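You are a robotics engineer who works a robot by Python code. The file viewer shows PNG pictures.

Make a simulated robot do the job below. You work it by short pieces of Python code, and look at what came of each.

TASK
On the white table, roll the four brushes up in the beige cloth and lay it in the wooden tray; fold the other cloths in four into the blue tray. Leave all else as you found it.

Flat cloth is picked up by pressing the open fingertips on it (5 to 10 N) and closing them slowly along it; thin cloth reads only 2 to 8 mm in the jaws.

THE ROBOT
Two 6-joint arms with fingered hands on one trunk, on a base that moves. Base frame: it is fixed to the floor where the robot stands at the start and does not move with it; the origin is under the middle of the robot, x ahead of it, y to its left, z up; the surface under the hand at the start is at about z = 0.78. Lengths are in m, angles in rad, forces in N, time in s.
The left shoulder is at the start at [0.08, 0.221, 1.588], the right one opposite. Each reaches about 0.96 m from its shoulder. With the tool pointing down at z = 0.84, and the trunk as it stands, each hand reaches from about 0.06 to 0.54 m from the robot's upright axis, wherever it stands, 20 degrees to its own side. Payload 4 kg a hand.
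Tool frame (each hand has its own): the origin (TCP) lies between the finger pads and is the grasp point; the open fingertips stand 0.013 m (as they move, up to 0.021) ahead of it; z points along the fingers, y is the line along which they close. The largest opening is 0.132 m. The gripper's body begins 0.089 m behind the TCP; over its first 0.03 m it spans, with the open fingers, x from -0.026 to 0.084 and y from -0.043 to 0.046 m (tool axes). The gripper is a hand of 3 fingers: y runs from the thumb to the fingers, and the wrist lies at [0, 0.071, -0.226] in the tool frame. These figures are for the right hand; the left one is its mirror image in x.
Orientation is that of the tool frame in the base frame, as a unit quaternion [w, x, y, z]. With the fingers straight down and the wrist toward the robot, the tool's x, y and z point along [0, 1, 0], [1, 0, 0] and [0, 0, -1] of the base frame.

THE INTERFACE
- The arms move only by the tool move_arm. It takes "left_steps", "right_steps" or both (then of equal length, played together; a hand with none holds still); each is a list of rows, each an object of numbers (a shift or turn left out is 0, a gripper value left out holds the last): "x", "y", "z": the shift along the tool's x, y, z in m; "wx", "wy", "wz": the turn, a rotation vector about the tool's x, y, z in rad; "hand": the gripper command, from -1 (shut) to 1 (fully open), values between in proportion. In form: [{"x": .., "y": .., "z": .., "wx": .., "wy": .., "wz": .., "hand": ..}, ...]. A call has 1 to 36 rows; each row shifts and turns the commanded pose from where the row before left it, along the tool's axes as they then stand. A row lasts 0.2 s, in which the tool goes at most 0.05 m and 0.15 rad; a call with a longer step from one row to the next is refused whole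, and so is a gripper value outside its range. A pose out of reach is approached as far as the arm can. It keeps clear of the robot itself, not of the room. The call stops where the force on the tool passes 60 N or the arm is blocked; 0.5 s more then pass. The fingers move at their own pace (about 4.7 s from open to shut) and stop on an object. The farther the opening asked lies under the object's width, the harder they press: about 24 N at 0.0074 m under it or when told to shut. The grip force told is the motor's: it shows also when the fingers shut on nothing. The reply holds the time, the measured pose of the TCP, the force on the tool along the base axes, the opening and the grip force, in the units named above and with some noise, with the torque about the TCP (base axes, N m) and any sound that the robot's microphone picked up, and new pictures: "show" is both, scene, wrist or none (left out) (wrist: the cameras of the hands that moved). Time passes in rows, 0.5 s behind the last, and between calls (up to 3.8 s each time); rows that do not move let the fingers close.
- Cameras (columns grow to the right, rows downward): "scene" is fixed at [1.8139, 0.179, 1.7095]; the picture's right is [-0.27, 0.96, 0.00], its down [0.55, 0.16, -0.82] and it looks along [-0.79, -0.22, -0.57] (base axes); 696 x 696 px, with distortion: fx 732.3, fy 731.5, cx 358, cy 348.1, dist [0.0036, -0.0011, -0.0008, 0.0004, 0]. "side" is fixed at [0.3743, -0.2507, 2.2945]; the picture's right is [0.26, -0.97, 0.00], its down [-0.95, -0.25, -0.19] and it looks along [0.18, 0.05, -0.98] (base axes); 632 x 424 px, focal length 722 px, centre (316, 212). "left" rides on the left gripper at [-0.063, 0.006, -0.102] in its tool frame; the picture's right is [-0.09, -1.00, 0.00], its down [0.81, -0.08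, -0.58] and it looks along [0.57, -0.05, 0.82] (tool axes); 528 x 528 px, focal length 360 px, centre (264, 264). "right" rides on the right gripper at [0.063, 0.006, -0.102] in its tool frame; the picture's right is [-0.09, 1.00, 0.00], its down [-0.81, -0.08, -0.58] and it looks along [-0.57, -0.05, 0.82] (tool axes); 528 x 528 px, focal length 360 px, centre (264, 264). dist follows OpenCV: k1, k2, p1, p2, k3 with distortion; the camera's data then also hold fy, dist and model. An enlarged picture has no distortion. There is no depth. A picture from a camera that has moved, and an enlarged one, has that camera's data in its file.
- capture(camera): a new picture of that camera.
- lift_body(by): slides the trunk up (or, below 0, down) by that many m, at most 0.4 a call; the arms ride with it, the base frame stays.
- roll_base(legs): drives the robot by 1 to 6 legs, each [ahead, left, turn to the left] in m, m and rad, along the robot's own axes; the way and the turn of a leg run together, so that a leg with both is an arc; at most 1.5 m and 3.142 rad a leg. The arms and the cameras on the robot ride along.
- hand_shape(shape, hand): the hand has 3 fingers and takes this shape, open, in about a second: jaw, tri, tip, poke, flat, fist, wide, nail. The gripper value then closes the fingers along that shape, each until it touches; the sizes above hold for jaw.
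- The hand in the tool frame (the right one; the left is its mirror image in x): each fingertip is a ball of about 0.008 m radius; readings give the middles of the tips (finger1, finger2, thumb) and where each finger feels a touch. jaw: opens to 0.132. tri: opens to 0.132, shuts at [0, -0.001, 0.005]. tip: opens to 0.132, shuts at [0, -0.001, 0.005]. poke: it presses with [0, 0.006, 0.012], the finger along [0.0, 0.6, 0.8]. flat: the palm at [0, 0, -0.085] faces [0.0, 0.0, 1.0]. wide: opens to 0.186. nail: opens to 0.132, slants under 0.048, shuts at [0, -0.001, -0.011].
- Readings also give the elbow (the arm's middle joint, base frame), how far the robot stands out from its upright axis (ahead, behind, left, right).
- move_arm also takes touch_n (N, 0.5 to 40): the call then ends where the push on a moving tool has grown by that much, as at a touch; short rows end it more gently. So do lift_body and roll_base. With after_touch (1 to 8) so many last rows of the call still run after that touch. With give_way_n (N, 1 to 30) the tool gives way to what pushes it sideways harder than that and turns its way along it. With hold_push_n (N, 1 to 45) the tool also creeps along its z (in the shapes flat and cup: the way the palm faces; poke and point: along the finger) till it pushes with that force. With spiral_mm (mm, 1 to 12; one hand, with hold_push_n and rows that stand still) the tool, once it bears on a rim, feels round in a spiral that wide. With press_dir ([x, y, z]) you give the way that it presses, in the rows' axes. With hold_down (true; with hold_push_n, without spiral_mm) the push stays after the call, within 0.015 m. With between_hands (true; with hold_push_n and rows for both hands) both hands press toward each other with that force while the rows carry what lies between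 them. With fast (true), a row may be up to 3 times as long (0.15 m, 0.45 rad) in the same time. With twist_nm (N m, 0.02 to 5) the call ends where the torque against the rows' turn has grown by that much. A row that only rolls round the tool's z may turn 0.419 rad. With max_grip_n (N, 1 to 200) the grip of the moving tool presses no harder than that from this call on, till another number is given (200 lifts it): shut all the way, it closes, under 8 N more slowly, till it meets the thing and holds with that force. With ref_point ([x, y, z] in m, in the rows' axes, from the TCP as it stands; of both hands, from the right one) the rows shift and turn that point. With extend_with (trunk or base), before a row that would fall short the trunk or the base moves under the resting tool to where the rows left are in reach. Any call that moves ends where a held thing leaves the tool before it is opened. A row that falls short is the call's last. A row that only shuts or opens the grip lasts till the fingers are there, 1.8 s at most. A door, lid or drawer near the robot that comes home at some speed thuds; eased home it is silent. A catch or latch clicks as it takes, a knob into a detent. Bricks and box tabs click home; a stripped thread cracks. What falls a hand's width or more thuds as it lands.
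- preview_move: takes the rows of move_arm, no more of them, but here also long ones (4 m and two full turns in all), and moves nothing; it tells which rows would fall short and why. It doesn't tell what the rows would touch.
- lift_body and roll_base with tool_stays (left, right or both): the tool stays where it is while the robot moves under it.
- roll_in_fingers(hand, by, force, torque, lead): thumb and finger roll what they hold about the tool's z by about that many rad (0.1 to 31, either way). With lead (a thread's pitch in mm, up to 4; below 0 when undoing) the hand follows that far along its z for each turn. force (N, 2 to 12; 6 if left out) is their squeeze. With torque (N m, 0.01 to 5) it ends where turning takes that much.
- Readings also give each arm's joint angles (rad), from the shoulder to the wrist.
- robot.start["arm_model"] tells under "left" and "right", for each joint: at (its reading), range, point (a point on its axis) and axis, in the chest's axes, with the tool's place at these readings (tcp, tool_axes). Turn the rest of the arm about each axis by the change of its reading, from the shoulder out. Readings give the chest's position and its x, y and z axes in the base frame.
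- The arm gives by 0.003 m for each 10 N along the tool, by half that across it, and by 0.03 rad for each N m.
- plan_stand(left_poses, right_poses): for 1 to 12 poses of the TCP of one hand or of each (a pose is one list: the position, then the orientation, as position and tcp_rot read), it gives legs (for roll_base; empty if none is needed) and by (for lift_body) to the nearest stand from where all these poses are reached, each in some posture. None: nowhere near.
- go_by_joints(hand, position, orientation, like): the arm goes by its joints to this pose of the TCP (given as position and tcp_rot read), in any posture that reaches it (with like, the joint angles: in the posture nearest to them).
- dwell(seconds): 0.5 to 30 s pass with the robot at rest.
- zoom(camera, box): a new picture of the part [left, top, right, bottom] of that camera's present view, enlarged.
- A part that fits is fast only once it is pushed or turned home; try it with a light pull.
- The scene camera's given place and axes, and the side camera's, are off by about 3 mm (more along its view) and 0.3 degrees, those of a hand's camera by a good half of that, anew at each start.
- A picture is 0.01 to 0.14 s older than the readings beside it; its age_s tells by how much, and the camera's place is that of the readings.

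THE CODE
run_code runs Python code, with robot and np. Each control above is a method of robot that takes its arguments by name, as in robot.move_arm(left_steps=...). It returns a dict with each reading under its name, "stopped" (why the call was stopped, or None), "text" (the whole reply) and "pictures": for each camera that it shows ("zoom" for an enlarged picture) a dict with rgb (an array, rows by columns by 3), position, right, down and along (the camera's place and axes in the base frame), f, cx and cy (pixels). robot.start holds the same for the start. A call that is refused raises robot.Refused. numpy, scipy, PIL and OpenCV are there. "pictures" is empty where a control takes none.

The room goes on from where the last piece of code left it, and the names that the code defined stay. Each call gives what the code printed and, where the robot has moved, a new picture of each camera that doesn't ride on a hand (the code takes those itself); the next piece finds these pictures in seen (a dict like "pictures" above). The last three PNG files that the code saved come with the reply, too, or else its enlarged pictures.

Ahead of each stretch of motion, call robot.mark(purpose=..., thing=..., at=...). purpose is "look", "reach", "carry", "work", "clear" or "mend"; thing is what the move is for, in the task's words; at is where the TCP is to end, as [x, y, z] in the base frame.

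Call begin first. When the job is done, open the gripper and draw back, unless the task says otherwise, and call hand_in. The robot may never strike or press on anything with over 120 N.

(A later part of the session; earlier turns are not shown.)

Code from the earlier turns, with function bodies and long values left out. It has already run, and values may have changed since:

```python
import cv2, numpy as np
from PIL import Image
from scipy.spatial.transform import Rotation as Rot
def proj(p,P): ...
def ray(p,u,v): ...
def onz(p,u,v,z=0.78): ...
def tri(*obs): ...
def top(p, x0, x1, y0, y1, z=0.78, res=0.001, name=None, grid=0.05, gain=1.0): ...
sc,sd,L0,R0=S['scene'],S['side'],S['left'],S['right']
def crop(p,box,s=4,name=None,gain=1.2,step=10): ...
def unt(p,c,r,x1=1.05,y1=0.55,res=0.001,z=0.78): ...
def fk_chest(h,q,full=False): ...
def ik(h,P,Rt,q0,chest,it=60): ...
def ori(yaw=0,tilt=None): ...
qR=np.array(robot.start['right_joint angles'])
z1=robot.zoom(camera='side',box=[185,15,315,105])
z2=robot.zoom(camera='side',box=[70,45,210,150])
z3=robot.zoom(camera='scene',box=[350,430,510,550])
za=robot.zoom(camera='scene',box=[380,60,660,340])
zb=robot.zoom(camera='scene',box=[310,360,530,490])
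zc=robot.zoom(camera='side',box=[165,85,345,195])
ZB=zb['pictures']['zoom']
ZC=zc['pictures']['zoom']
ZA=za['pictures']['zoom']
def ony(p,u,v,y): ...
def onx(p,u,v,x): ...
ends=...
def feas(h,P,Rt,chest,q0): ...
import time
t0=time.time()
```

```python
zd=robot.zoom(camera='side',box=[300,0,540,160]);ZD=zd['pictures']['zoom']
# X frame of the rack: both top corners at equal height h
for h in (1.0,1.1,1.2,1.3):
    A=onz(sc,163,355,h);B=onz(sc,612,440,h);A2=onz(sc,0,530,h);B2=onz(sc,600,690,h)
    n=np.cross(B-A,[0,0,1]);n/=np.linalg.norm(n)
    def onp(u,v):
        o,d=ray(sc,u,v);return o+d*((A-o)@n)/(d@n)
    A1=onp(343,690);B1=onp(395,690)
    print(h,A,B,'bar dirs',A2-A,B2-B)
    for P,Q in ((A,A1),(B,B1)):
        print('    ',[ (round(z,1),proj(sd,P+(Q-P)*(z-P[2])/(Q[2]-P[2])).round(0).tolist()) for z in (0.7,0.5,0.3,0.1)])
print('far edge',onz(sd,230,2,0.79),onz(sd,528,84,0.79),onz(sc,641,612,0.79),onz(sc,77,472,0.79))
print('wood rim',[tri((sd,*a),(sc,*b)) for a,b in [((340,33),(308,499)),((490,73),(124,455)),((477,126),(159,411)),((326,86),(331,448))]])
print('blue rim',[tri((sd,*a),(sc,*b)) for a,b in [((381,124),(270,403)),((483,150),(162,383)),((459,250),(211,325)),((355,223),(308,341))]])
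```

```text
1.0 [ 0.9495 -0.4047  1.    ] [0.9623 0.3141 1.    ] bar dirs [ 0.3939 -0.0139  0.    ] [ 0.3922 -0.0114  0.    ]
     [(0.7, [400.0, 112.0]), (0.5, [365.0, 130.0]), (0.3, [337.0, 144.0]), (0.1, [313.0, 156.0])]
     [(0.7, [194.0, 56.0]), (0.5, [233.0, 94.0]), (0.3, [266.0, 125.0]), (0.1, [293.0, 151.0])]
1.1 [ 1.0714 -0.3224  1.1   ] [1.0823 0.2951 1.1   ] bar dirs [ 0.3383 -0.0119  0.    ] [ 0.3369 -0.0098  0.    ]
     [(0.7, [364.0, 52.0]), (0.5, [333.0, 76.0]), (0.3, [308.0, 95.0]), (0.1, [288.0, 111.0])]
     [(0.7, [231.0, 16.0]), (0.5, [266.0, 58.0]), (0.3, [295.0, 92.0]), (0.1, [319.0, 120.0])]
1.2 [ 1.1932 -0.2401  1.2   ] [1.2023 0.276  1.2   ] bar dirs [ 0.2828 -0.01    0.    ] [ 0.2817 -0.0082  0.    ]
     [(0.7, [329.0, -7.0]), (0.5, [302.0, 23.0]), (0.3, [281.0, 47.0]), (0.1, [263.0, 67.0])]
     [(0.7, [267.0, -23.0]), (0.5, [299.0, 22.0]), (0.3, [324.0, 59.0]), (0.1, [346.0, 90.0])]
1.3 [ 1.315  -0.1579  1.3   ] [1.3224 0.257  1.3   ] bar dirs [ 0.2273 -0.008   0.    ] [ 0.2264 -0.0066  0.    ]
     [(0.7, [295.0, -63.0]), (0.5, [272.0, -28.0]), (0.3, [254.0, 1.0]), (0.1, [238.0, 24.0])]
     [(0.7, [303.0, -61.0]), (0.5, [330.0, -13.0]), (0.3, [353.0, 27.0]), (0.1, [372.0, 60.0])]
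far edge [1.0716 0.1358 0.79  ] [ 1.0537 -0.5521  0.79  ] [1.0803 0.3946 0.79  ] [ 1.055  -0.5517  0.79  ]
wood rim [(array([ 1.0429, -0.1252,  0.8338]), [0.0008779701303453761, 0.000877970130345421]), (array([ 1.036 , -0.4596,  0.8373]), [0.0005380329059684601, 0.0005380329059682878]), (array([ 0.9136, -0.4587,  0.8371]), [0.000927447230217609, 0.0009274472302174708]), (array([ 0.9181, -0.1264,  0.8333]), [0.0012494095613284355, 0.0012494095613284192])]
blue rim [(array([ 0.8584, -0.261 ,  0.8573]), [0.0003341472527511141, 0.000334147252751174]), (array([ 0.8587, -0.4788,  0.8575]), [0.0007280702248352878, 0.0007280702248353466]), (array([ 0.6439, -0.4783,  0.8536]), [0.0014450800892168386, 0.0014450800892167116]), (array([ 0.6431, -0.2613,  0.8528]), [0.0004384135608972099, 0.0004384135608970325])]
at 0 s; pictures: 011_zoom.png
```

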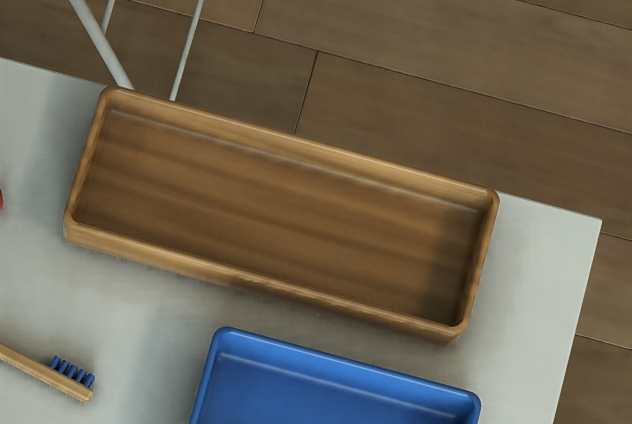

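```python
from scipy.interpolate import PchipInterpolator
from scipy.spatial.transform import Slerp
ST=dict(robot.start)
HC={'left':1.0,'right':1.0}
def upd(r):
    for k,v in r.items():
        if k not in('pictures',): ST[k]=v
    return r
def pose(h):
    q=ST[h+'_tcp_rot'];return np.array(ST[h+'_position'],float),Rot.from_quat([q[1],q[2],q[3],q[0]]).as_matrix()
def wv(w): return float(np.clip(2*w/0.132-1,-1,1))
def tips(h):
    P,R=pose(h);return P+np.array(ST[h+'_fingertips'])@R.T
def rep(r=None,hs=('left','right')):
    if r is not None: print('stopped:',r['stopped'],'| t',r['time_s'],'| base',ST['robot x, y, heading'],'chest z',ST['chest position'][2])
    for h in hs:
        P,R=pose(h)
        print(h,P,'z',R[:,2].round(2),'y',R[:,1].round(2),'F',ST[h+'_contact_force'],'w',ST[h+'_grip_width'],'g',ST[h+'_gripper_force'],'q',ST[h+'_joint angles'])
        print('    tips',tips(h).round(4).tolist())
def curve(h,wps,n=None,v=0.04,w=0.12,ease=True,start=None):
    """wps: list of (P, R or None); smooth path, n rows"""
    P0,R0=start if start is not None else pose(h)
    Ps=[P0];Rs=[R0]
    for P,R in wps:
        Ps.append(np.array(P,float));Rs.append(Rs[-1] if R is None else R)
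    Ps=np.array(Ps);RR=Rot.from_matrix(np.array(Rs))
    d=[max(np.linalg.norm(Ps[i+1]-Ps[i])/v,(RR[i+1]*RR[i].inv()).magnitude()/w,1e-3) for i in range(len(Ps)-1)]
    s=np.r_[0,np.cumsum(d)]
    f=PchipInterpolator(s,Ps);g=Slerp(s,RR)
    auto=n is None
    if auto: n=max(2,int(np.ceil(s[-1]*(1.25 if ease else 1))))
    while True:
        t=np.arange(1,n+1)/n
        if ease: t=0.45*t+0.55*(3*t**2-2*t**3)
        u=np.clip(t*s[-1],0,s[-1])
        out=list(zip(f(u),g(u).as_matrix()))
        prev=[(P0,R0)]+out[:-1]
        ok=all(np.linalg.norm(a[0]-b[0])<0.049 and Rot.from_matrix(b[1].T@a[1]).magnitude()<0.147 for a,b in zip(out,prev))
        if ok or not auto: return out
        n+=1
def torows(h,poses,hand=None,start=None):
    P,R=start if start is not None else pose(h);rows=[]
    for i,(P1,R1) in enumerate(poses):
        d=R.T@(P1-P);w=Rot.from_matrix(R.T@R1).as_rotvec()
        row=dict(x=float(d[0]),y=float(d[1]),z=float(d[2]),wx=float(w[0]),wy=float(w[1]),wz=float(w[2]))
        if hand is not None:
            hv=hand[i] if isinstance(hand,(list,tuple,np.ndarray)) else hand
            if hv is not None: row['hand']=float(hv)
        rows.append(row);P,R=P1,R1
    return rows
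def pad(rows,n): return rows+[dict(x=0.0) for _ in range(n-len(rows))]
def mv(left=None,right=None,quiet=False,**kw):
    a={}
    n=max(len(left or []),len(right or []))
    if left: a['left_steps']=pad(left,n)
    if right: a['right_steps']=pad(right,n)
    r=upd(robot.move_arm(**a,**kw))
    if not quiet: rep(r,[h for h,x in(('left',left),('right',right)) if x])
    return r
def pv(left=None,right=None):
    a={}
    n=max(len(left or []),len(right or []))
    if left: a['left_steps']=pad(left,n)
    if right: a['right_steps']=pad(right,n)
    r=robot.preview_move(**a);print(r['text']);return r
def cap(c): return robot.capture(camera=c)['pictures'][c]
def zoom(c,box): return robot.zoom(camera=c,box=box)['pictures']['zoom']
def save(name,*ims):
    H=max(i.shape[0] for i in ims)
    Image.fromarray(np.hstack([np.pad(i,((0,H-i.shape[0]),(0,0),(0,0))) for i in ims])).save(name)
Z0={'beige':zoom('scene',[320,270,510,430]),'yellow':zoom('scene',[480,290,650,440]),'green_sd':zoom('side',[290,220,500,410]),'red_sd':z1['pictures']['zoom'],'grey_sd':z2['pictures']['zoom'],'red_sc':z3['pictures']['zoom'],'grey_sc':zoom('scene',[505,395,655,530])}
robot.mark(purpose='reach',thing='the brushes',at=[0.81,-0.175,0.883])
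r=upd(robot.roll_base(legs=[[0.35,0,0]]));rep(r);print(r['text'])
L1=cap('left');R1=cap('right');save('hands.png',L1['rgb'],R1['rgb'])
```

```text
stopped: None | t 3.3 | base [0.3537, 0.0022, -0.004] chest z 1.5874
left [0.8699 0.2377 0.8826] z [-0.  0. -1.] y [ 1.   -0.01 -0.  ] F [-0.4, 0.4, 0.0] w 0.1317 g 0.1 q [0.044, 0.436, 0.0, 0.784, -0.03, -1.916, -0.044]
    tips [[0.9435, 0.2252, 0.8775], [0.9441, 0.2497, 0.8774], [0.7941, 0.2381, 0.8783]]
right [ 0.8136 -0.1806  0.8834] z [-0.  0. -1.] y [ 1.   -0.01 -0.  ] F [-0.2, 0.0, 0.3] w 0.1317 g 0.1 q [-0.101, 0.246, 0.0, 1.073, 0.072, -2.012, 0.108]
    tips [[0.8878, -0.1691, 0.8784], [0.8874, -0.1928, 0.8782], [0.738, -0.1794, 0.8799]]
time_s: 3.3
left_position: [0.8699, 0.2377, 0.8826]
left_tcp_rot: [-0.001, 0.71, 0.704, -0.001]
left_contact_force: [-0.4, 0.4, 0.0]
left_moment: [-0.09, -0.06, 0.02]
left_grip_width: 0.1317
left_gripper_force: 0.1
left_shape: jaw
left_fingertips: [[-0.0119, 0.0737, 0.0049], [0.0126, 0.0741, 0.005], [-0.0002, -0.0758, 0.0045]]
left_joint angles: [0.044, 0.436, 0.0, 0.784, -0.03, -1.916, -0.044]
left_elbow: [0.629, 0.226, 1.264]
right_position: [0.8136, -0.1806, 0.8834]
right_tcp_rot: [-0.001, 0.71, 0.704, -0.001]
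right_contact_force: [-0.2, 0.0, 0.3]
right_moment: [0.0, -0.03, 0.0]
right_grip_width: 0.1317
right_gripper_force: 0.1
right_shape: jaw
right_fingertips: [[0.0121, 0.0741, 0.0048], [-0.0116, 0.0739, 0.005], [0.0006, -0.0756, 0.0037]]
right_joint angles: [-0.101, 0.246, 0.0, 1.073, 0.072, -2.012, 0.108]
right_elbow: [0.56, -0.211, 1.233]
trunk travel left (down, up): [-0.84, 0.0]
robot x, y, heading: [0.3537, 0.0022, -0.004]
stands out: [0.64, 0.29, 0.3, 0.3]
chest position: [0.3606, -0.0011, 1.5874]
chest axes: [[1.0, -0.0079, -0.0038], [0.0079, 1.0, -0.0002], [0.0038, 0.0001, 1.0]]
at 3 s; pictures: scene, side, hands.png
```

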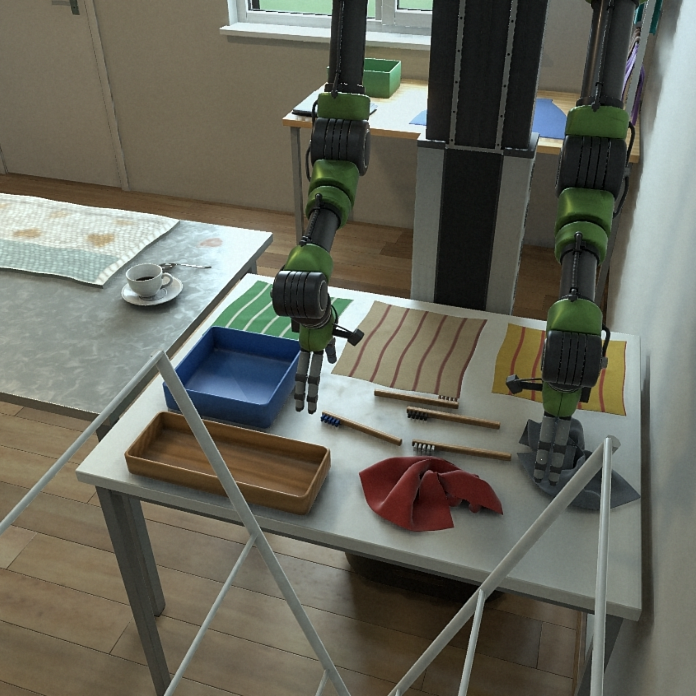

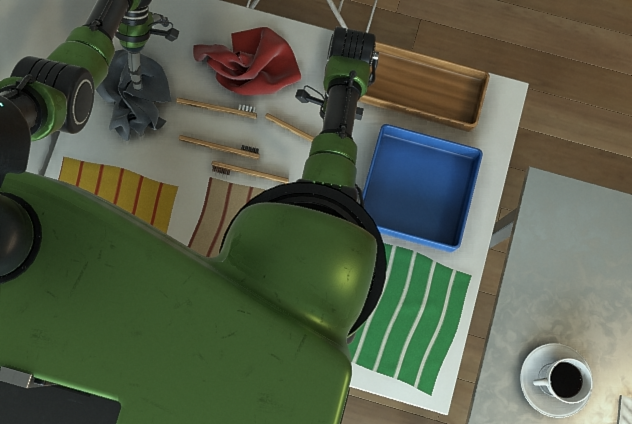

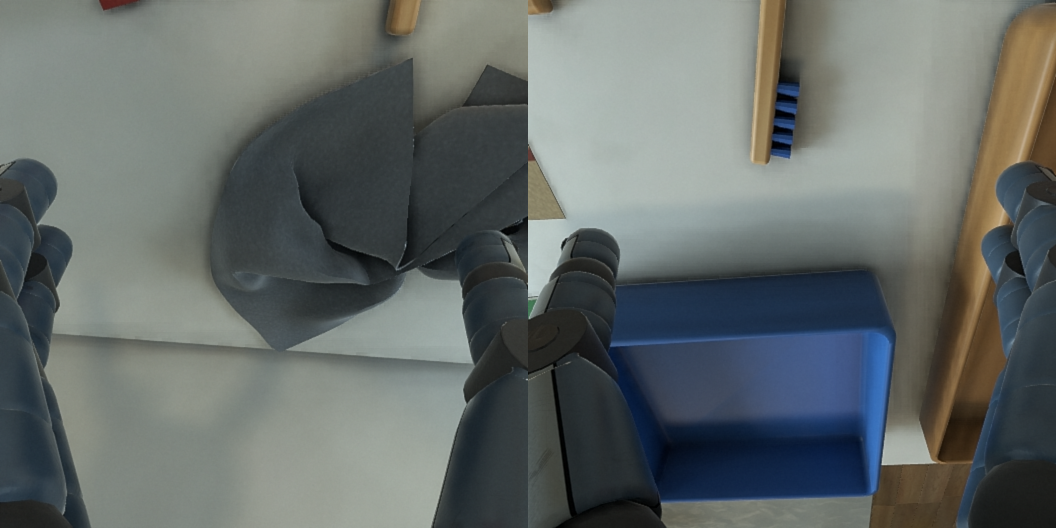

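```python
from scipy.optimize import least_squares
def corner(p,u,v,win=4):
    g=cv2.cvtColor(p['rgb'],cv2.COLOR_RGB2GRAY)
    c=cv2.cornerSubPix(g,np.array([[[u-0.5,v-0.5]]],np.float32),(win,win),(-1,-1),(cv2.TERM_CRITERIA_EPS+cv2.TERM_CRITERIA_MAX_ITER,30,0.01))[0,0]+0.5
    return (float(c[0]),float(c[1])) if np.hypot(c[0]-u,c[1]-v)<3 else (u,v)
CAL={k:np.zeros(6) for k in('scene','side','left','right')}
def fix(p,cam,e=None):
    e=CAL[cam] if e is None else e
    B=np.array([p['right'],p['down'],p['along']],float).T
    q=dict(p);q['position']=np.asarray(p['position'])+B@e[:3]
    B2=B@Rot.from_rotvec(e[3:]).as_matrix();q['right'],q['down'],q['along']=B2.T
    return q
def uz(p,P): return tuple(proj(p,P))
OBS=[ # name,on_table,[(cam,pic,u,v)]
('beige nl',1,[('side',sd,*unt(sd,472,680)),('scene',sc,*unt(sc,475,704))]),
('beige fr',1,[('side',sd,*unt(sd,756,385)),('scene',ZB,65,184),('right',R1,38,218.5)]),
('beige fl',1,[('side',ZC,158,341),('scene',ZB,474,264)]),
('beige nr',1,[('scene',sc,*unt(sc,748,714)),('right',R0,108,198)]),
('yel nr',1,[('side',sd,*unt(sd,422,677)),('scene',ZB,627,26)]),
('yel fr',1,[('side',ZC,47,376),('scene',ZB,574,245)]),
('yel nl',1,[('scene',sc,*unt(sc,164,699)),('left',L0,429,339)]),
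('yel fl',1,[('scene',sc,*unt(sc,169,431)),('left',L0,91,314)]),
('green nl',1,[('side',sd,*unt(sd,795,676)),('scene',sc,*unt(sc,803,702)),('right',R0,147,261)]),
('green nr',1,[('side',sd,*unt(sd,1050,699)),('scene',sc,*unt(sc,1061,728)),('right',R0,191,452)]),
('green fr',1,[('side',sd,*unt(sd,1077,438)),('right',R0,428,454)]),
('grey c1',0,[('side',Z0['grey_sd'],443,227),('left',L1,412,58),('scene',ZB,654,436)]),
('grey c2',0,[('side',Z0['grey_sd'],424,307),('left',L1,488,64),('scene',ZB,660,404)]),
('grey c3',0,[('side',Z0['grey_sd'],94,76),('left',L1,282,351),('scene',sc,640.5,497)]),
('red c1',0,[('side',Z0['red_sd'],50,142),('left',L1,103,11),('scene',Z0['red_sc'],666,456)]),
('blue head',0,[('side',ZC,596,250),('scene',ZB,40,304),('right',R1,233,159)]),
('white end',0,[('side',ZC,42,73),('scene',ZB,635,443),('left',L1,399,30)]),
]
def bundle(OBS,ztab=None):
    cams=list(CAL);X0=[tri(*[(p,u,v) for c,p,u,v in o])[0] for n,t,o in OBS]
    def res(x):
        E=dict(zip(cams,x[:24].reshape(4,6)));zt=x[24];X=x[25:].reshape(-1,3);r=[]
        for c in cams:
            s=np.array([.003,.003,.006,.004,.004,.004])*(1 if c in('scene','side') else .55);r+=list(E[c]/s)
        if ztab is not None: r.append((zt-ztab)/0.0005)
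        for (n,t,o),P in zip(OBS,X):
            if t:r.append((P[2]-zt)/0.0005)
            for c,p,u,v in o:
                s=1.5 if c in('left','right') else max(1.2,0.5*p['f']/730)
                r+=list((proj(fix(p,c,E[c]),P)-[u,v])/s)
        return np.array(r)
    s=least_squares(res,np.r_[np.zeros(24),0.79,np.ravel(X0)],loss='soft_l1',x_scale=0.001)
    for c,e in zip(cams,s.x[:24].reshape(4,6)): CAL[c]=e;print(c,e)
    print('cloth z',s.x[24],'cost',s.cost)
    for (n,t,o),P in zip(OBS,s.x[25:].reshape(-1,3)):
        print(n,P,[(proj(fix(p,c),P)-[u,v]).round(1).tolist() for c,p,u,v in o])
bundle(OBS)
for k,v in ends.items():
    print(k,[tri((fix(ZC,'side'),*a),(fix(ZB,'scene'),*b))[0] for a,b in v])
```

```text
scene [-0.0001  0.0013 -0.0019 -0.0051 -0.0014 -0.0035]
side [ 0.      0.0004 -0.0017 -0.003   0.0019  0.0004]
left [-0.002  -0.0002  0.0039  0.0002 -0.0009  0.0003]
right [-0.0025  0.001  -0.0012 -0.0002 -0.0003 -0.0004]
cloth z 0.7817647544785372 cost 10.785610960957772
beige nl [0.3658 0.0743 0.7818] [[-0.3, -0.0], [-0.3, -0.0]]
beige fr [ 0.6619 -0.2114  0.7818] [[0.7, -0.5], [-1.0, -0.1], [-0.6, -0.9]]
beige fl [0.6693 0.0621 0.7818] [[-0.9, 0.1], [-0.8, 0.2]]
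beige nr [ 0.3577 -0.1983  0.7818] [[-1.2, -0.3], [-0.1, -0.4]]
yel nr [0.3679 0.1237 0.7818] [[-0.1, 0.5], [-0.1, 0.6]]
yel fr [0.6312 0.1208 0.7817] [[0.5, -0.4], [0.4, -0.7]]
yel nl [0.3684 0.3839 0.7818] [[0.2, 0.1], [0.0, -0.2]]
yel fl [0.6327 0.3802 0.7818] [[0.4, 0.1], [0.1, -0.3]]
green nl [ 0.3686 -0.2478  0.7817] [[-0.7, 0.4], [0.9, -0.3], [0.5, 0.6]]
green nr [ 0.3453 -0.504   0.7817] [[-0.1, 0.6], [0.4, -0.3], [0.7, 0.1]]
green fr [ 0.6067 -0.5314  0.7818] [[0.1, 0.4], [0.3, -0.1]]
grey c1 [0.8079 0.1884 0.7937] [[-0.0, 0.4], [-0.3, -0.2], [0.3, -0.3]]
grey c2 [0.7652 0.1888 0.7811] [[-0.1, 0.6], [-0.8, -0.0], [-0.2, -0.9]]
grey c3 [0.8446 0.4025 0.7824] [[0.0, 1.2], [-1.7, 0.0], [0.3, -0.7]]
red c1 [0.9501 0.1827 0.7809] [[0.8, 0.5], [-0.2, 0.2], [0.3, -0.1]]
blue head [ 0.7932 -0.1839  0.7906] [[0.1, -1.4], [0.7, 1.2], [-1.2, 1.2]]
white end [0.815  0.1785 0.7907] [[0.1, -1.8], [-0.3, 1.6], [1.9, 0.3]]
white [array([0.8138, 0.1785, 0.7908]), array([0.8249, 0.0001, 0.7909])]
black [array([0.7338, 0.1494, 0.7908]), array([ 0.7376, -0.0305,  0.7906])]
brown [array([0.6975, 0.0639, 0.7925]), array([ 0.7021, -0.1053,  0.7907])]
blue [array([ 0.8313, -0.0187,  0.7909]), array([ 0.7924, -0.1844,  0.7908])]
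at 3 s; pictures: none, as the robot has not moved
```

```python
BR={'white':(np.array([0.8138,0.1785]),np.array([0.8249,0.0001])),'black':(np.array([0.7338,0.1494]),np.array([0.7376,-0.0305])),'brown':(np.array([0.7021,-0.1053]),np.array([0.6975,0.0639])),'blue':(np.array([0.8313,-0.0187]),np.array([0.7924,-0.1844]))}
G={}
for k,(a,b) in BR.items():
    d=(a-b) if a[1]>b[1] else (b-a)
    G[k]=((a+b)/2,-np.degrees(np.arctan2(d[0],d[1])),np.linalg.norm(d));print(k,G[k])
c,yw,_=G['blue']
pv(right=torows('right',[(np.r_[c,0.83],ori(yw)),(np.r_[c,0.795],ori(yw)),(np.r_[c,0.84],ori(yw)),(np.array([0.68,-0.07,0.85]),ori(0)),(np.array([0.55,-0.07,0.80]),ori(0))]))
c,yw,_=G['white']
pv(left=torows('left',[(np.r_[c,0.83],ori(yw)),(np.r_[c,0.795],ori(yw))]))
top(fix(Z0['beige'],'scene'),0.33,0.72,-0.25,0.12,z=0.7815,res=0.0005,name='t.png',gain=1.2)
```

```text
white (array([0.8194, 0.0893]), np.float64(3.5603383455366706), np.float64(0.17874498594366223))
black (array([0.7357, 0.0595]), np.float64(1.210069982470784), np.float64(0.17994012893182))
brown (array([ 0.6998, -0.0207]), np.float64(1.557303074720404), np.float64(0.16926251800088526))
blue (array([ 0.8118, -0.1016]), np.float64(-13.211606992739945), np.float64(0.17020487654588515))
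right hand would fall short: row 2 (row 2: the arm is stretched; short by 0.008 m and 0.0 rad; another posture of the arm reaches the last pose; with extend_with the robot looks for a place from which the rows are in reach)
right fingertips at the last pose, as now bent (base frame): [[0.622, -0.058, 0.796], [0.622, -0.082, 0.796], [0.473, -0.07, 0.796]]
left hand would fall short: row 2 (row 2: the arm is stretched; short by 0.017 m and 0.0 rad; the last pose is in reach with the trunk moved by -0.1 m; with extend_with the robot looks for a place from which the rows are in reach)
left fingertips at the last pose, as now bent (base frame): [[0.892, 0.082, 0.792], [0.891, 0.106, 0.792], [0.743, 0.085, 0.792]]
at 3 s; pictures: scene, side, t.png
```

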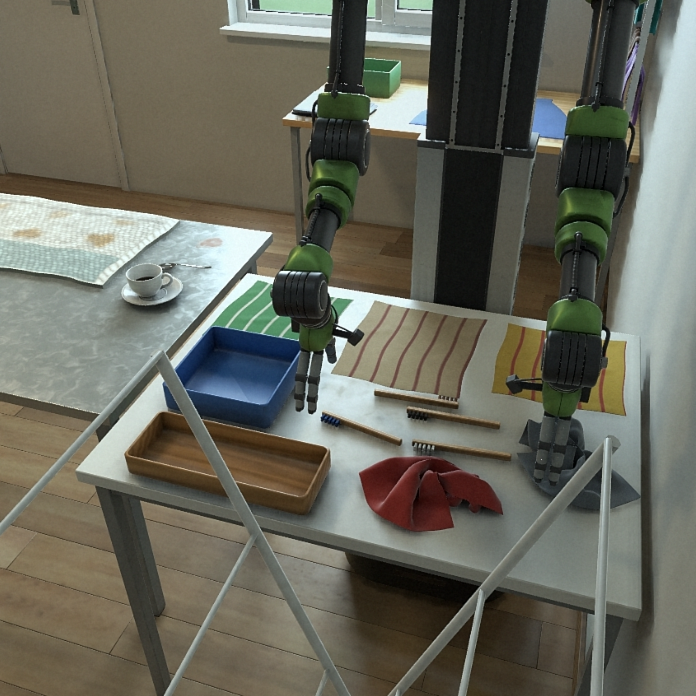

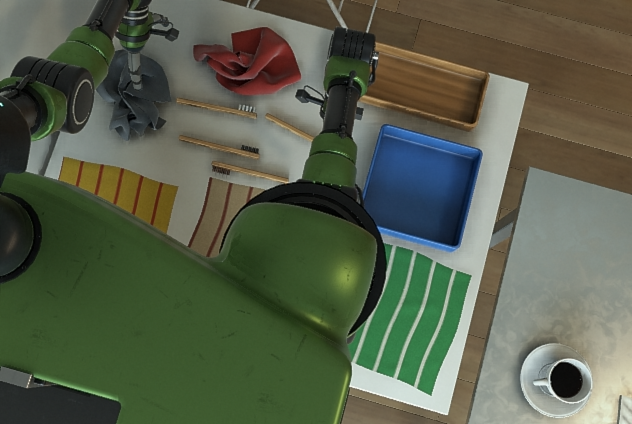

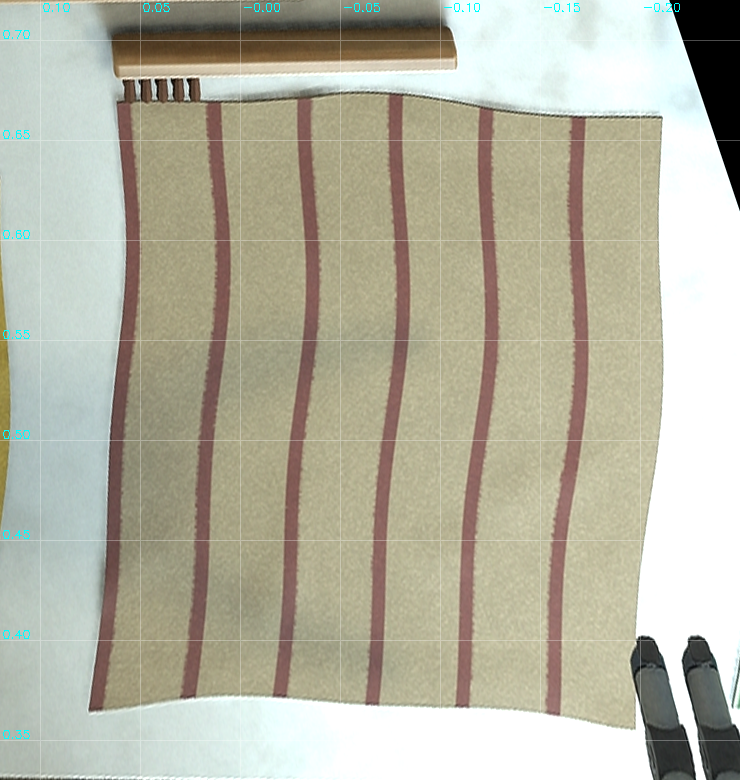

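```python
c,yw,_=G['blue'];u=np.array([np.sin(np.radians(-yw)),np.cos(np.radians(yw))]);cb=c-0.004*u
robot.mark(purpose='reach',thing='blue brush',at=[*cb,0.797])
r=upd(robot.lift_body(by=-0.035));rep(r)
ps=curve('right',[(np.r_[cb+[0,-0.004],0.832],ori(yw)),(np.r_[cb,0.815],ori(yw))],n=16)
r=mv(right=torows('right',ps,wv(0.028)),show='wrist')
print(ST['right_fingertips'])
R2=r['pictures']['right']
def draw(p,cam,pts,col=(255,0,255),im=None,s=1):
    im=cv2.resize(p['rgb'],None,fx=s,fy=s,interpolation=cv2.INTER_CUBIC) if im is None else im
    for P in pts:
        u,v=proj(fix(p,cam),P)*s;cv2.drawMarker(im,(int(u),int(v)),col,cv2.MARKER_CROSS,9,1)
    return im
a,b=BR['blue']
im=draw(R2,'right',[np.r_[a+(b-a)*t,0.792] for t in np.linspace(0,1,11)],s=2);draw(R2,'right',tips('right'),(0,255,0),im,2)
save('h.png',im)
```

```text
stopped: None | t 4.4 | base [0.3537, 0.0022, -0.004] chest z 1.5523
left [0.868  0.2374 0.8484] z [-0.  0. -1.] y [ 1.   -0.01 -0.  ] F [-0.3, 0.3, -0.1] w 0.1317 g 0.1 q [0.044, 0.435, 0.0, 0.787, -0.03, -1.918, -0.044]
    tips [[0.9416, 0.2249, 0.8433], [0.9422, 0.2494, 0.8432], [0.7922, 0.2378, 0.8441]]
right [ 0.8124 -0.1807  0.8492] z [-0.  0. -1.] y [ 1.   -0.01 -0.  ] F [0.5, 0.6, -0.2] w 0.1317 g 0.0 q [-0.099, 0.246, 0.0, 1.073, 0.072, -2.012, 0.108]
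    tips [[0.8866, -0.1692, 0.8442], [0.8862, -0.1929, 0.844], [0.7368, -0.1795, 0.8457]]
stopped: None | t 8.6 | base [0.3537, 0.0022, -0.004] chest z 1.5524
right [ 0.8108 -0.1051  0.8154] z [ 0. -0. -1.] y [ 0.97 -0.23  0.  ] F [0.0, -0.2, 0.5] w 0.0266 g 0.1 q [-0.234, 0.318, 0.0, 0.862, 0.293, -1.81, 0.435]
    tips [[0.8346, -0.0985, 0.8103], [0.83, -0.1219, 0.8105], [0.7885, -0.1002, 0.8115]]
[[0.0119, 0.0216, 0.0051], [-0.0119, 0.0225, 0.005], [-0.0004, -0.0228, 0.0038]]
at 9 s; pictures: scene, side, h.png
```

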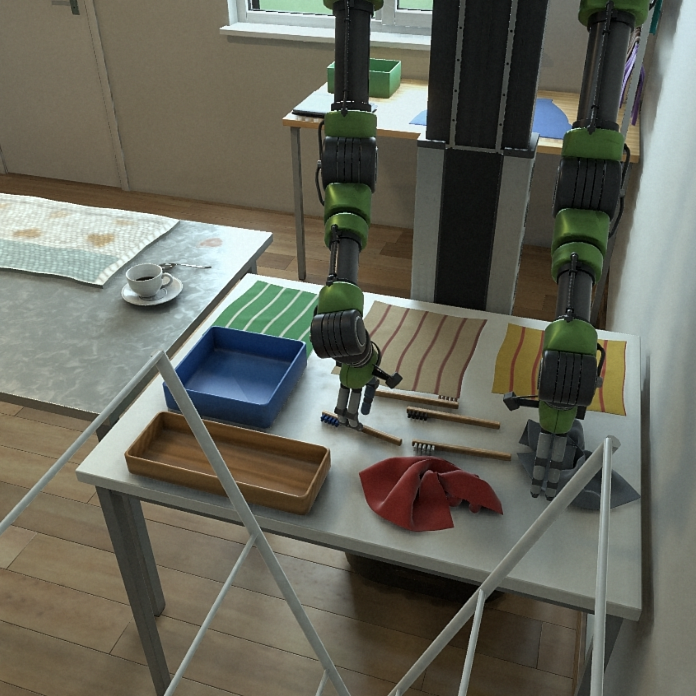

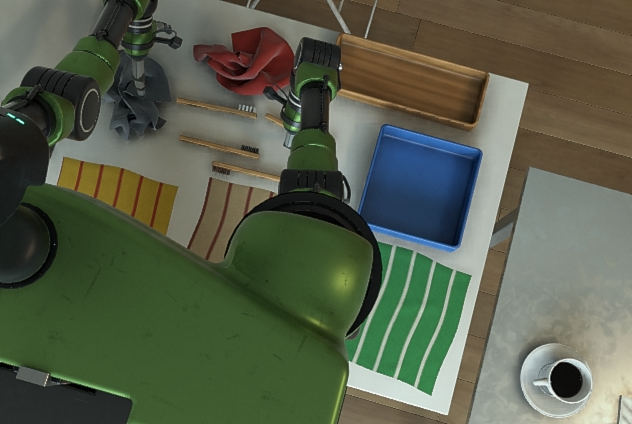

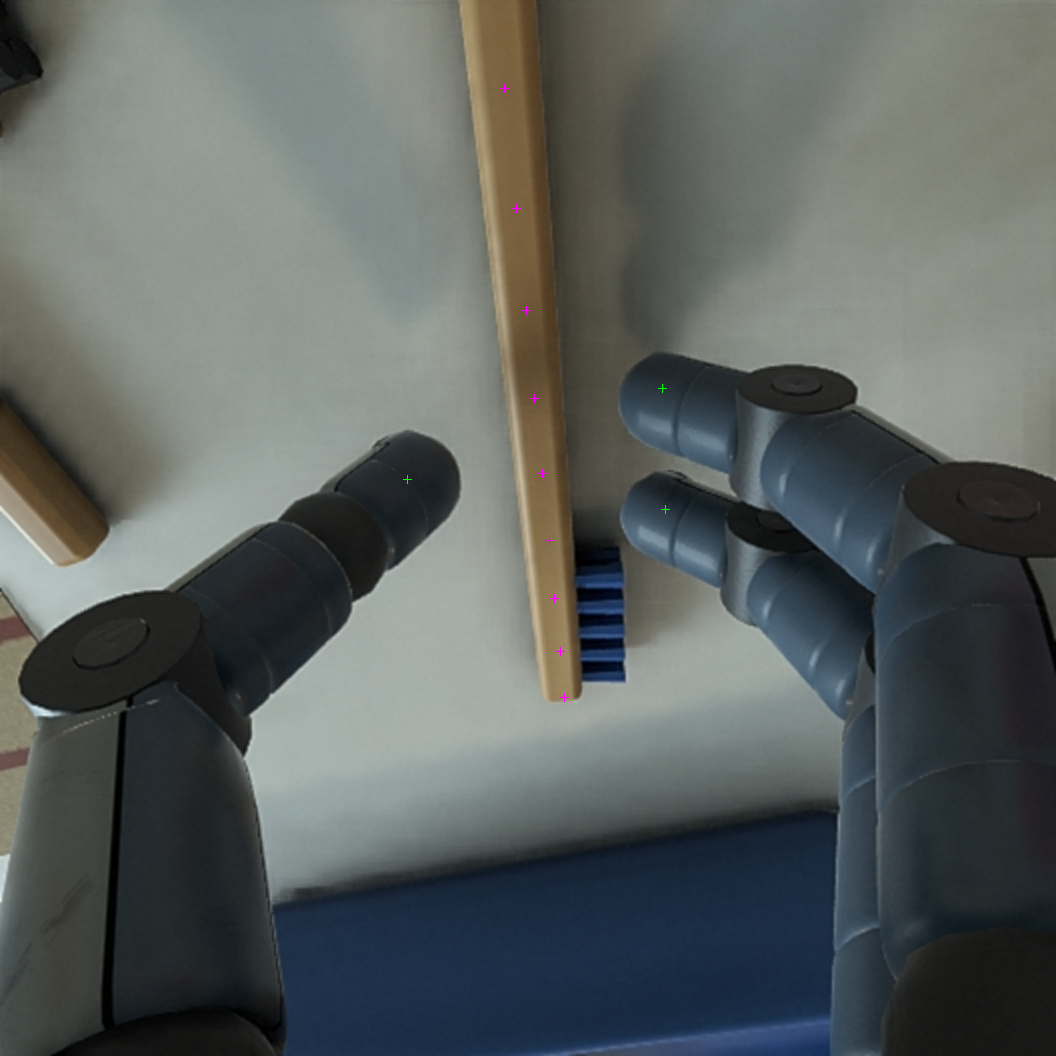

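```python
r=mv(right=[dict(z=0.005)]*3+[dict(z=0.002)]*7,touch_n=3)
print(r['text'])
```

```text
stopped: stopped in row 8 (right hand): the force on the tool changed by as much as was asked; the commanded pose now lies on the row's line, as far along as the tool got | t 10.7 | base [0.3537, 0.0022, -0.004] chest z 1.5524
right [ 0.811  -0.1051  0.795 ] z [ 0. -0. -1.] y [ 0.97 -0.23  0.  ] F [-0.1, -0.3, 0.8] w 0.0274 g 0.1 q [-0.234, 0.37, 0.0, 0.712, 0.288, -1.716, 0.407]
    tips [[0.8348, -0.0985, 0.7899], [0.8302, -0.1219, 0.7901], [0.7876, -0.1003, 0.7913]]
time_s: 10.7
left_position: [0.8689, 0.2376, 0.8479]
left_tcp_rot: [-0.001, 0.71, 0.704, -0.001]
left_contact_force: [0.1, 0.5, 0.2]
left_moment: [-0.09, 0.02, 0.02]
left_grip_width: 0.1317
left_gripper_force: 0.1
left_shape: jaw
left_fingertips: [[-0.0119, 0.0737, 0.0049], [0.0126, 0.0741, 0.005], [-0.0002, -0.0758, 0.0045]]
left_joint angles: [0.044, 0.436, 0.0, 0.784, -0.03, -1.916, -0.044]
left_elbow: [0.629, 0.226, 1.229]
right_position: [0.811, -0.1051, 0.795]
right_tcp_rot: [0.001, 0.784, 0.62, 0.0]
right_contact_force: [-0.1, -0.3, 0.8]
right_moment: [0.07, 0.01, -0.01]
right_grip_width: 0.0274
right_gripper_force: 0.1
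right_shape: jaw
right_fingertips: [[0.0119, 0.0216, 0.0051], [-0.0119, 0.0225, 0.005], [-0.0007, -0.0239, 0.0037]]
right_touch: [-, -, [0.0013, -0.0243, 0.0149]]
right_joint angles: [-0.234, 0.37, 0.0, 0.712, 0.288, -1.716, 0.407]
right_elbow: [0.599, -0.185, 1.217]
right joints allow a turn about the tool's z of: [2.443, -3.491]
trunk travel left (down, up): [-0.805, 0.035]
robot x, y, heading: [0.3537, 0.0022, -0.004]
stands out: [0.64, 0.29, 0.3, 0.31]
chest position: [0.3592, -0.0009, 1.5524]
chest axes: [[1.0, -0.0079, -0.003], [0.0079, 1.0, -0.0003], [0.003, 0.0003, 1.0]]
stopped in row 8 (right hand): the force on the tool changed by as much as was asked; the commanded pose now lies on the row's line, as far along as the tool got
at 11 s; pictures: scene, side
```

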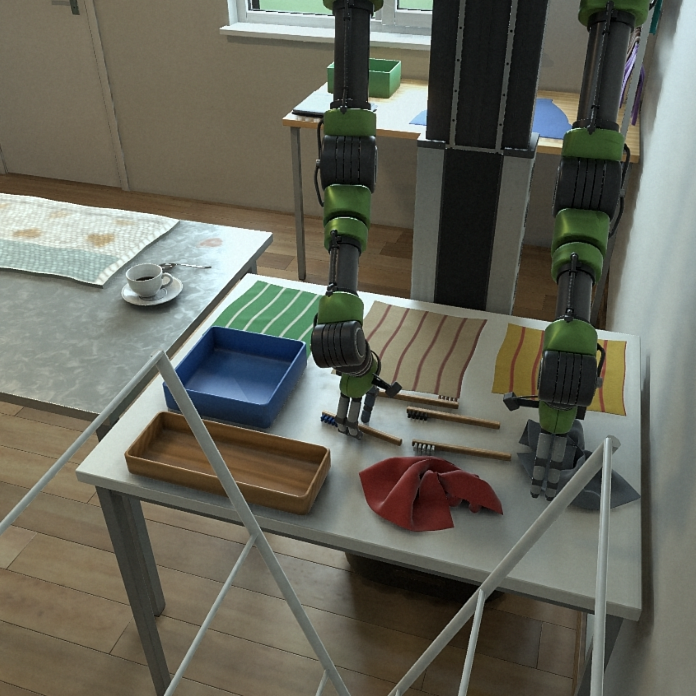

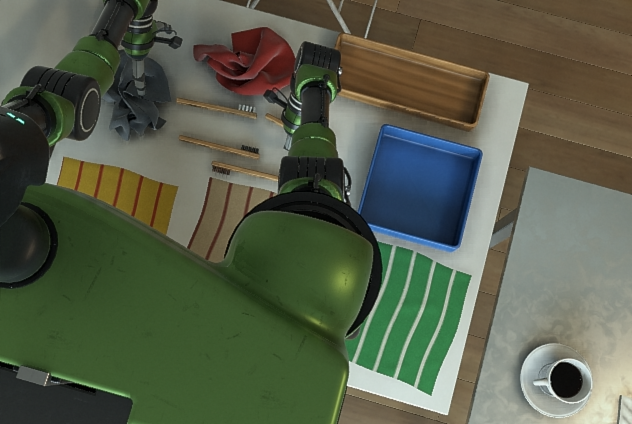

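```python
r=mv(right=[dict(hand=-1.0)],max_grip_n=10,show='wrist');print(ST.get('right_touch'),ST['right_fingertips'])
A=r['pictures']['right']['rgb']
if ST['right_grip_width']>0.006:
    robot.mark(purpose='carry',thing='blue brush',at=[0.54,-0.077,0.797])
    r=mv(right=[dict(z=-0.006),dict(z=-0.010),dict(z=-0.012)],show='wrist');print(ST.get('right_touch'))
    save('h.png',A,r['pictures']['right']['rgb'])
```

```text
stopped: None | t 12.1 | base [0.3537, 0.0022, -0.004] chest z 1.5524
right [ 0.8108 -0.1051  0.7949] z [ 0. -0. -1.] y [ 0.97 -0.23  0.  ] F [0.4, -0.6, 0.5] w 0.0078 g 9.6 q [-0.234, 0.37, 0.0, 0.712, 0.288, -1.716, 0.407]
    tips [[0.8248, -0.0962, 0.7894], [0.8188, -0.1191, 0.7904], [0.7989, -0.1025, 0.7907]]
[[0.0117, 0.0054, 0.005], [-0.0119, 0.0067, 0.0047], [-0.0002, -0.0049, 0.0039]] [[0.0119, 0.0116, 0.0055], [-0.0118, 0.011, 0.0046], [-0.0002, -0.0122, 0.0042]]
stopped: None | t 13.2 | base [0.3537, 0.0022, -0.004] chest z 1.5524
right [ 0.8098 -0.1052  0.823 ] z [ 0. -0. -1.] y [ 0.97 -0.23  0.  ] F [0.1, 0.1, -0.6] w 0.0078 g 9.8 q [-0.234, 0.3, 0.0, 0.913, 0.297, -1.841, 0.445]
    tips [[0.8238, -0.0963, 0.8175], [0.8178, -0.1192, 0.8185], [0.7979, -0.1026, 0.8188]]
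[[0.0114, 0.0052, 0.0041], [-0.0123, 0.004, 0.0048], [-0.0002, -0.0052, 0.0037]]
at 13 s; pictures: scene, side, h.png
```

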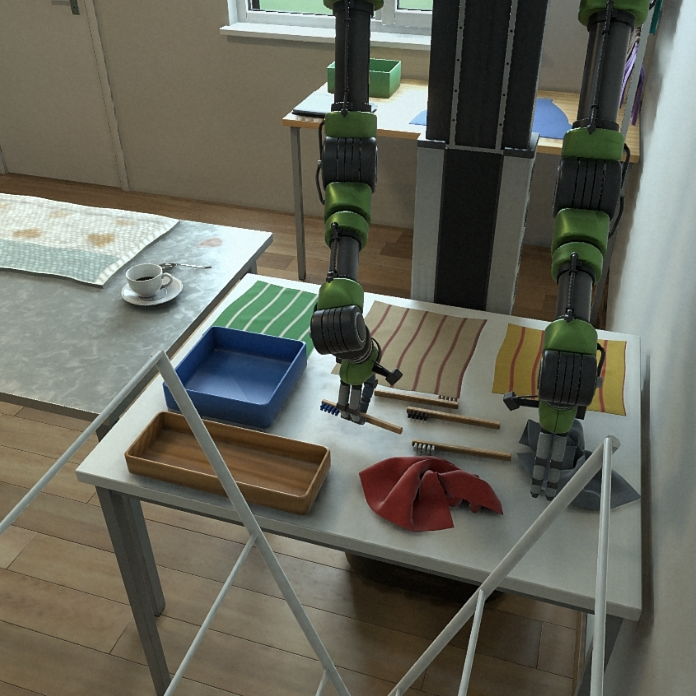

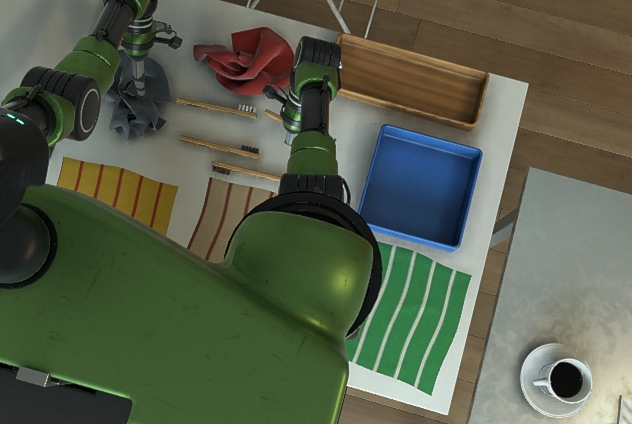

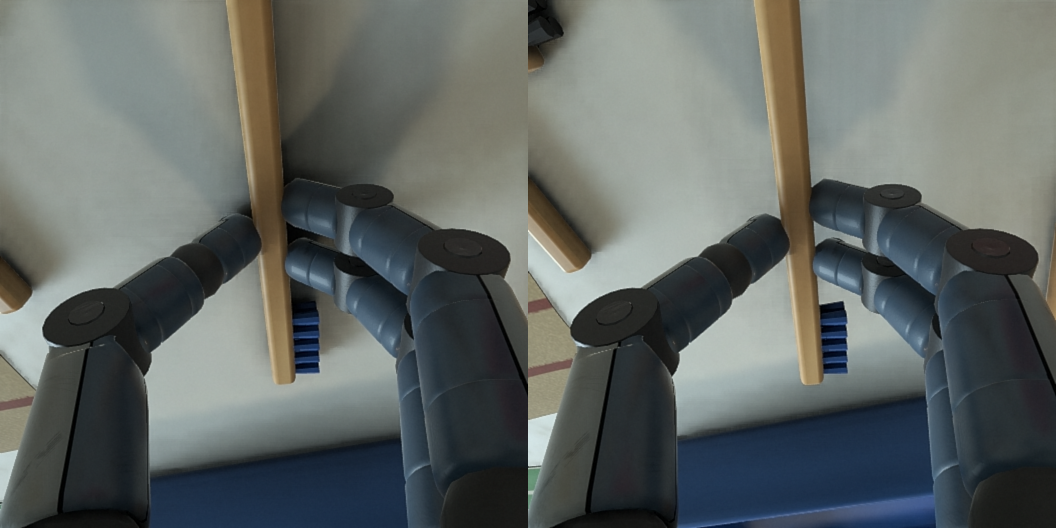

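```python
def seq(h,*parts,start=None):
    """parts: (wps, n, hand, kwargs) chained; returns rows"""
    st=start or pose(h);rows=[]
    for part in parts:
        wps,n,hand=part[:3];kw=part[3] if len(part)>3 else {}
        if wps is None: ps=[st]*n
        else: ps=curve(h,wps,n=n,start=st,**kw)
        if isinstance(hand,tuple): hand=list(np.linspace(hand[0],hand[1],len(ps)+1)[1:])
        rows+=torows(h,ps,hand,start=st);st=ps[-1]
    return rows
Rp=ori(-2)
rows=seq('right',([([0.76,-0.098,0.832],None),([0.58,-0.079,0.828],Rp),([0.545,-0.077,0.812],Rp)],None,None),([([0.545,-0.077,0.7985],Rp)],3,None),(None,1,None))
r=mv(right=rows)
c,yw,_=G['brown'];cbr=c+[0,0.004]
robot.mark(purpose='clear',thing='blue brush',at=[0.545,-0.077,0.825])
r=mv(right=[dict(hand=wv(0.024))],show='wrist');A=r['pictures']['right']['rgb']
robot.mark(purpose='reach',thing='brown brush',at=[*cbr,0.7955])
rows=seq('right',([([0.548,-0.076,0.82],Rp),([0.60,-0.055,0.832],None),(np.r_[cbr+[-0.01,-0.003],0.826],ori(yw)),(np.r_[cbr,0.815],ori(yw))],None,None))
r=mv(right=rows,show='wrist');R2=r['pictures']['right']
a,b=BR['brown']
im=draw(R2,'right',[np.r_[a+(b-a)*t,0.792] for t in np.linspace(0,1,11)]);draw(R2,'right',tips('right'),(0,255,0),im)
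save('h.png',A,im)
```

```text
stopped: None | t 15.9 | base [0.3537, 0.0022, -0.004] chest z 1.5524
right [ 0.5447 -0.0783  0.7992] z [-0.  0. -1.] y [ 1.   -0.03 -0.  ] F [-0.2, -0.3, 0.5] w 0.0078 g 9.5 q [-0.67, -0.304, 0.0, 1.506, 0.435, -1.758, 0.651]
    tips [[0.5567, -0.0668, 0.7937], [0.5553, -0.0905, 0.7945], [0.5325, -0.0781, 0.795]]
stopped: None | t 17.1 | base [0.3537, 0.0022, -0.004] chest z 1.5524
right [ 0.545  -0.0782  0.7993] z [-0.  0. -1.] y [ 1.   -0.03 -0.  ] F [-0.2, -0.7, 0.6] w 0.0237 g 0.1 q [-0.668, -0.304, 0.0, 1.508, 0.435, -1.758, 0.651]
    tips [[0.5647, -0.0667, 0.7947], [0.5645, -0.0908, 0.7949], [0.5241, -0.0781, 0.7945]]
stopped: None | t 18.8 | base [0.3537, 0.0022, -0.004] chest z 1.5524
right [ 0.7001 -0.0161  0.815 ] z [ 0. -0. -1.] y [ 1.    0.03 -0.  ] F [-0.3, -0.1, 0.2] w 0.0241 g 0.1 q [-0.564, 0.117, 0.0, 1.136, 0.342, -1.862, 0.522]
    tips [[0.719, -0.0034, 0.8104], [0.7203, -0.0275, 0.8107], [0.6792, -0.0173, 0.8102]]
at 19 s; pictures: scene, side, h.png
```

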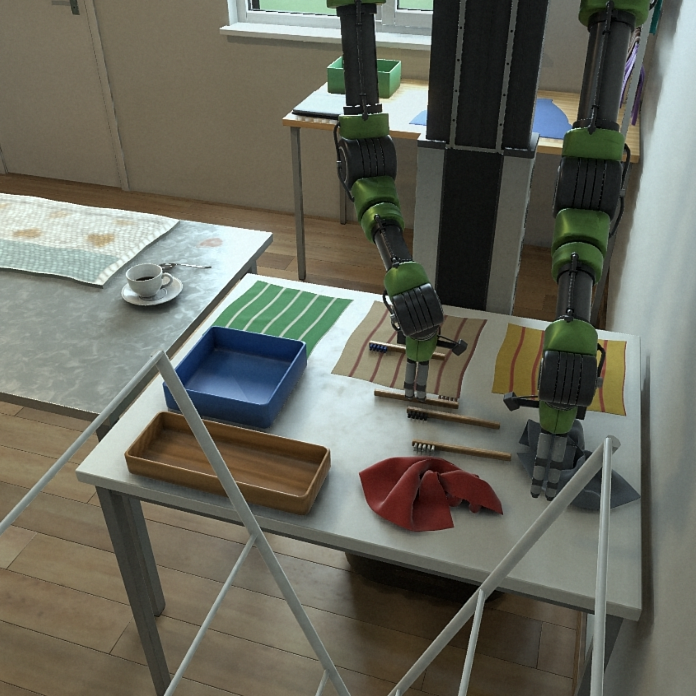

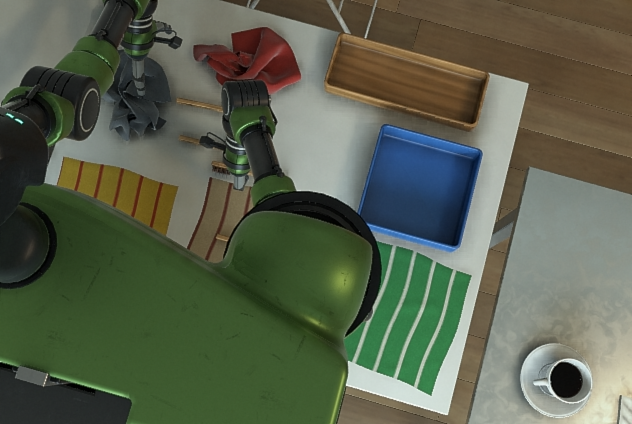

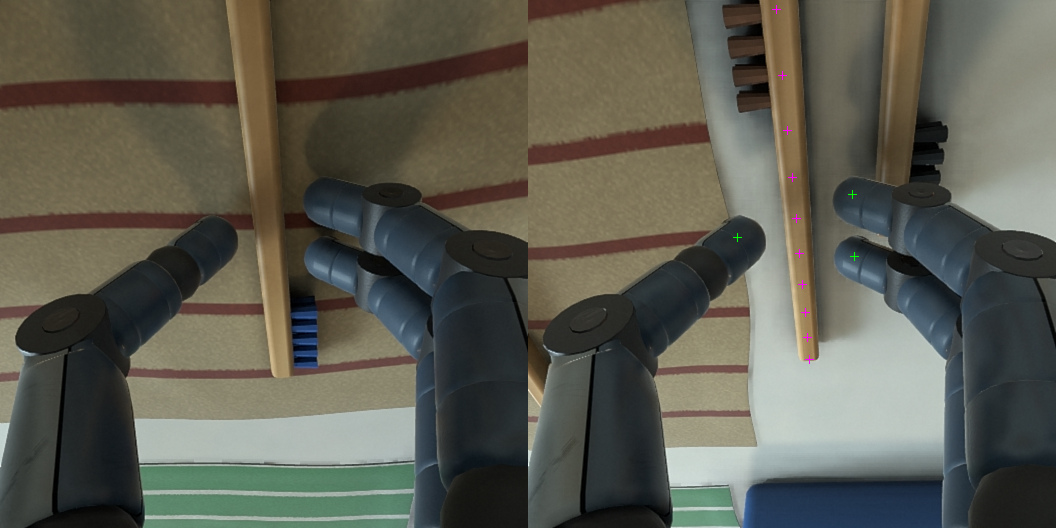

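```python
rows=seq('right',([(np.r_[cbr+[-0.001,0],0.7957],ori(yw))],4,wv(0.020)),(None,1,None))+[dict(hand=-1.0)]
r=mv(right=rows,max_grip_n=10);print(ST.get('right_touch'))
if ST['right_grip_width']>0.006:
    robot.mark(purpose='carry',thing='brown brush',at=[0.569,-0.069,0.809])
    rows=seq('right',([(np.r_[cbr+[-0.003,0],0.815],None),([0.66,-0.035,0.83],None),([0.585,-0.065,0.826],Rp),([0.569,-0.068,0.8095],Rp)],10,None),(None,1,None))
    r=mv(right=rows,show='wrist');R2=r['pictures']['right']
    save('h.png',R2['rgb'],top(fix(R2,'right'),0.50,0.64,-0.2,0.0,z=0.794,res=0.0003,grid=0.01))
```

```text
stopped: None | t 21.1 | base [0.3537, 0.0022, -0.004] chest z 1.5524
right [ 0.6986 -0.016   0.7955] z [ 0.  0. -1.] y [1.   0.03 0.  ] F [-0.3, 0.1, 0.6] w 0.0067 g 10.0 q [-0.567, 0.143, 0.0, 1.038, 0.337, -1.792, 0.499]
    tips [[0.7111, -0.0036, 0.7907], [0.7125, -0.0286, 0.7903], [0.6879, -0.0155, 0.7914]]
[[0.0114, 0.0072, 0.0049], [-0.0117, 0.0071, 0.0053], [-0.0008, -0.004, 0.004]]
stopped: None | t 23.6 | base [0.3537, 0.0022, -0.004] chest z 1.5524
right [ 0.5691 -0.0685  0.8103] z [-0.01  0.01 -1.  ] y [ 1.   -0.03 -0.01] F [0.0, -0.2, 0.6] w 0.007 g 10.4 q [-0.639, -0.253, 0.0, 1.504, 0.426, -1.812, 0.646]
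    tips [[0.5813, -0.057, 0.8053], [0.5821, -0.0819, 0.805], [0.5579, -0.068, 0.8069]]
at 24 s; pictures: scene, side, h.png
```

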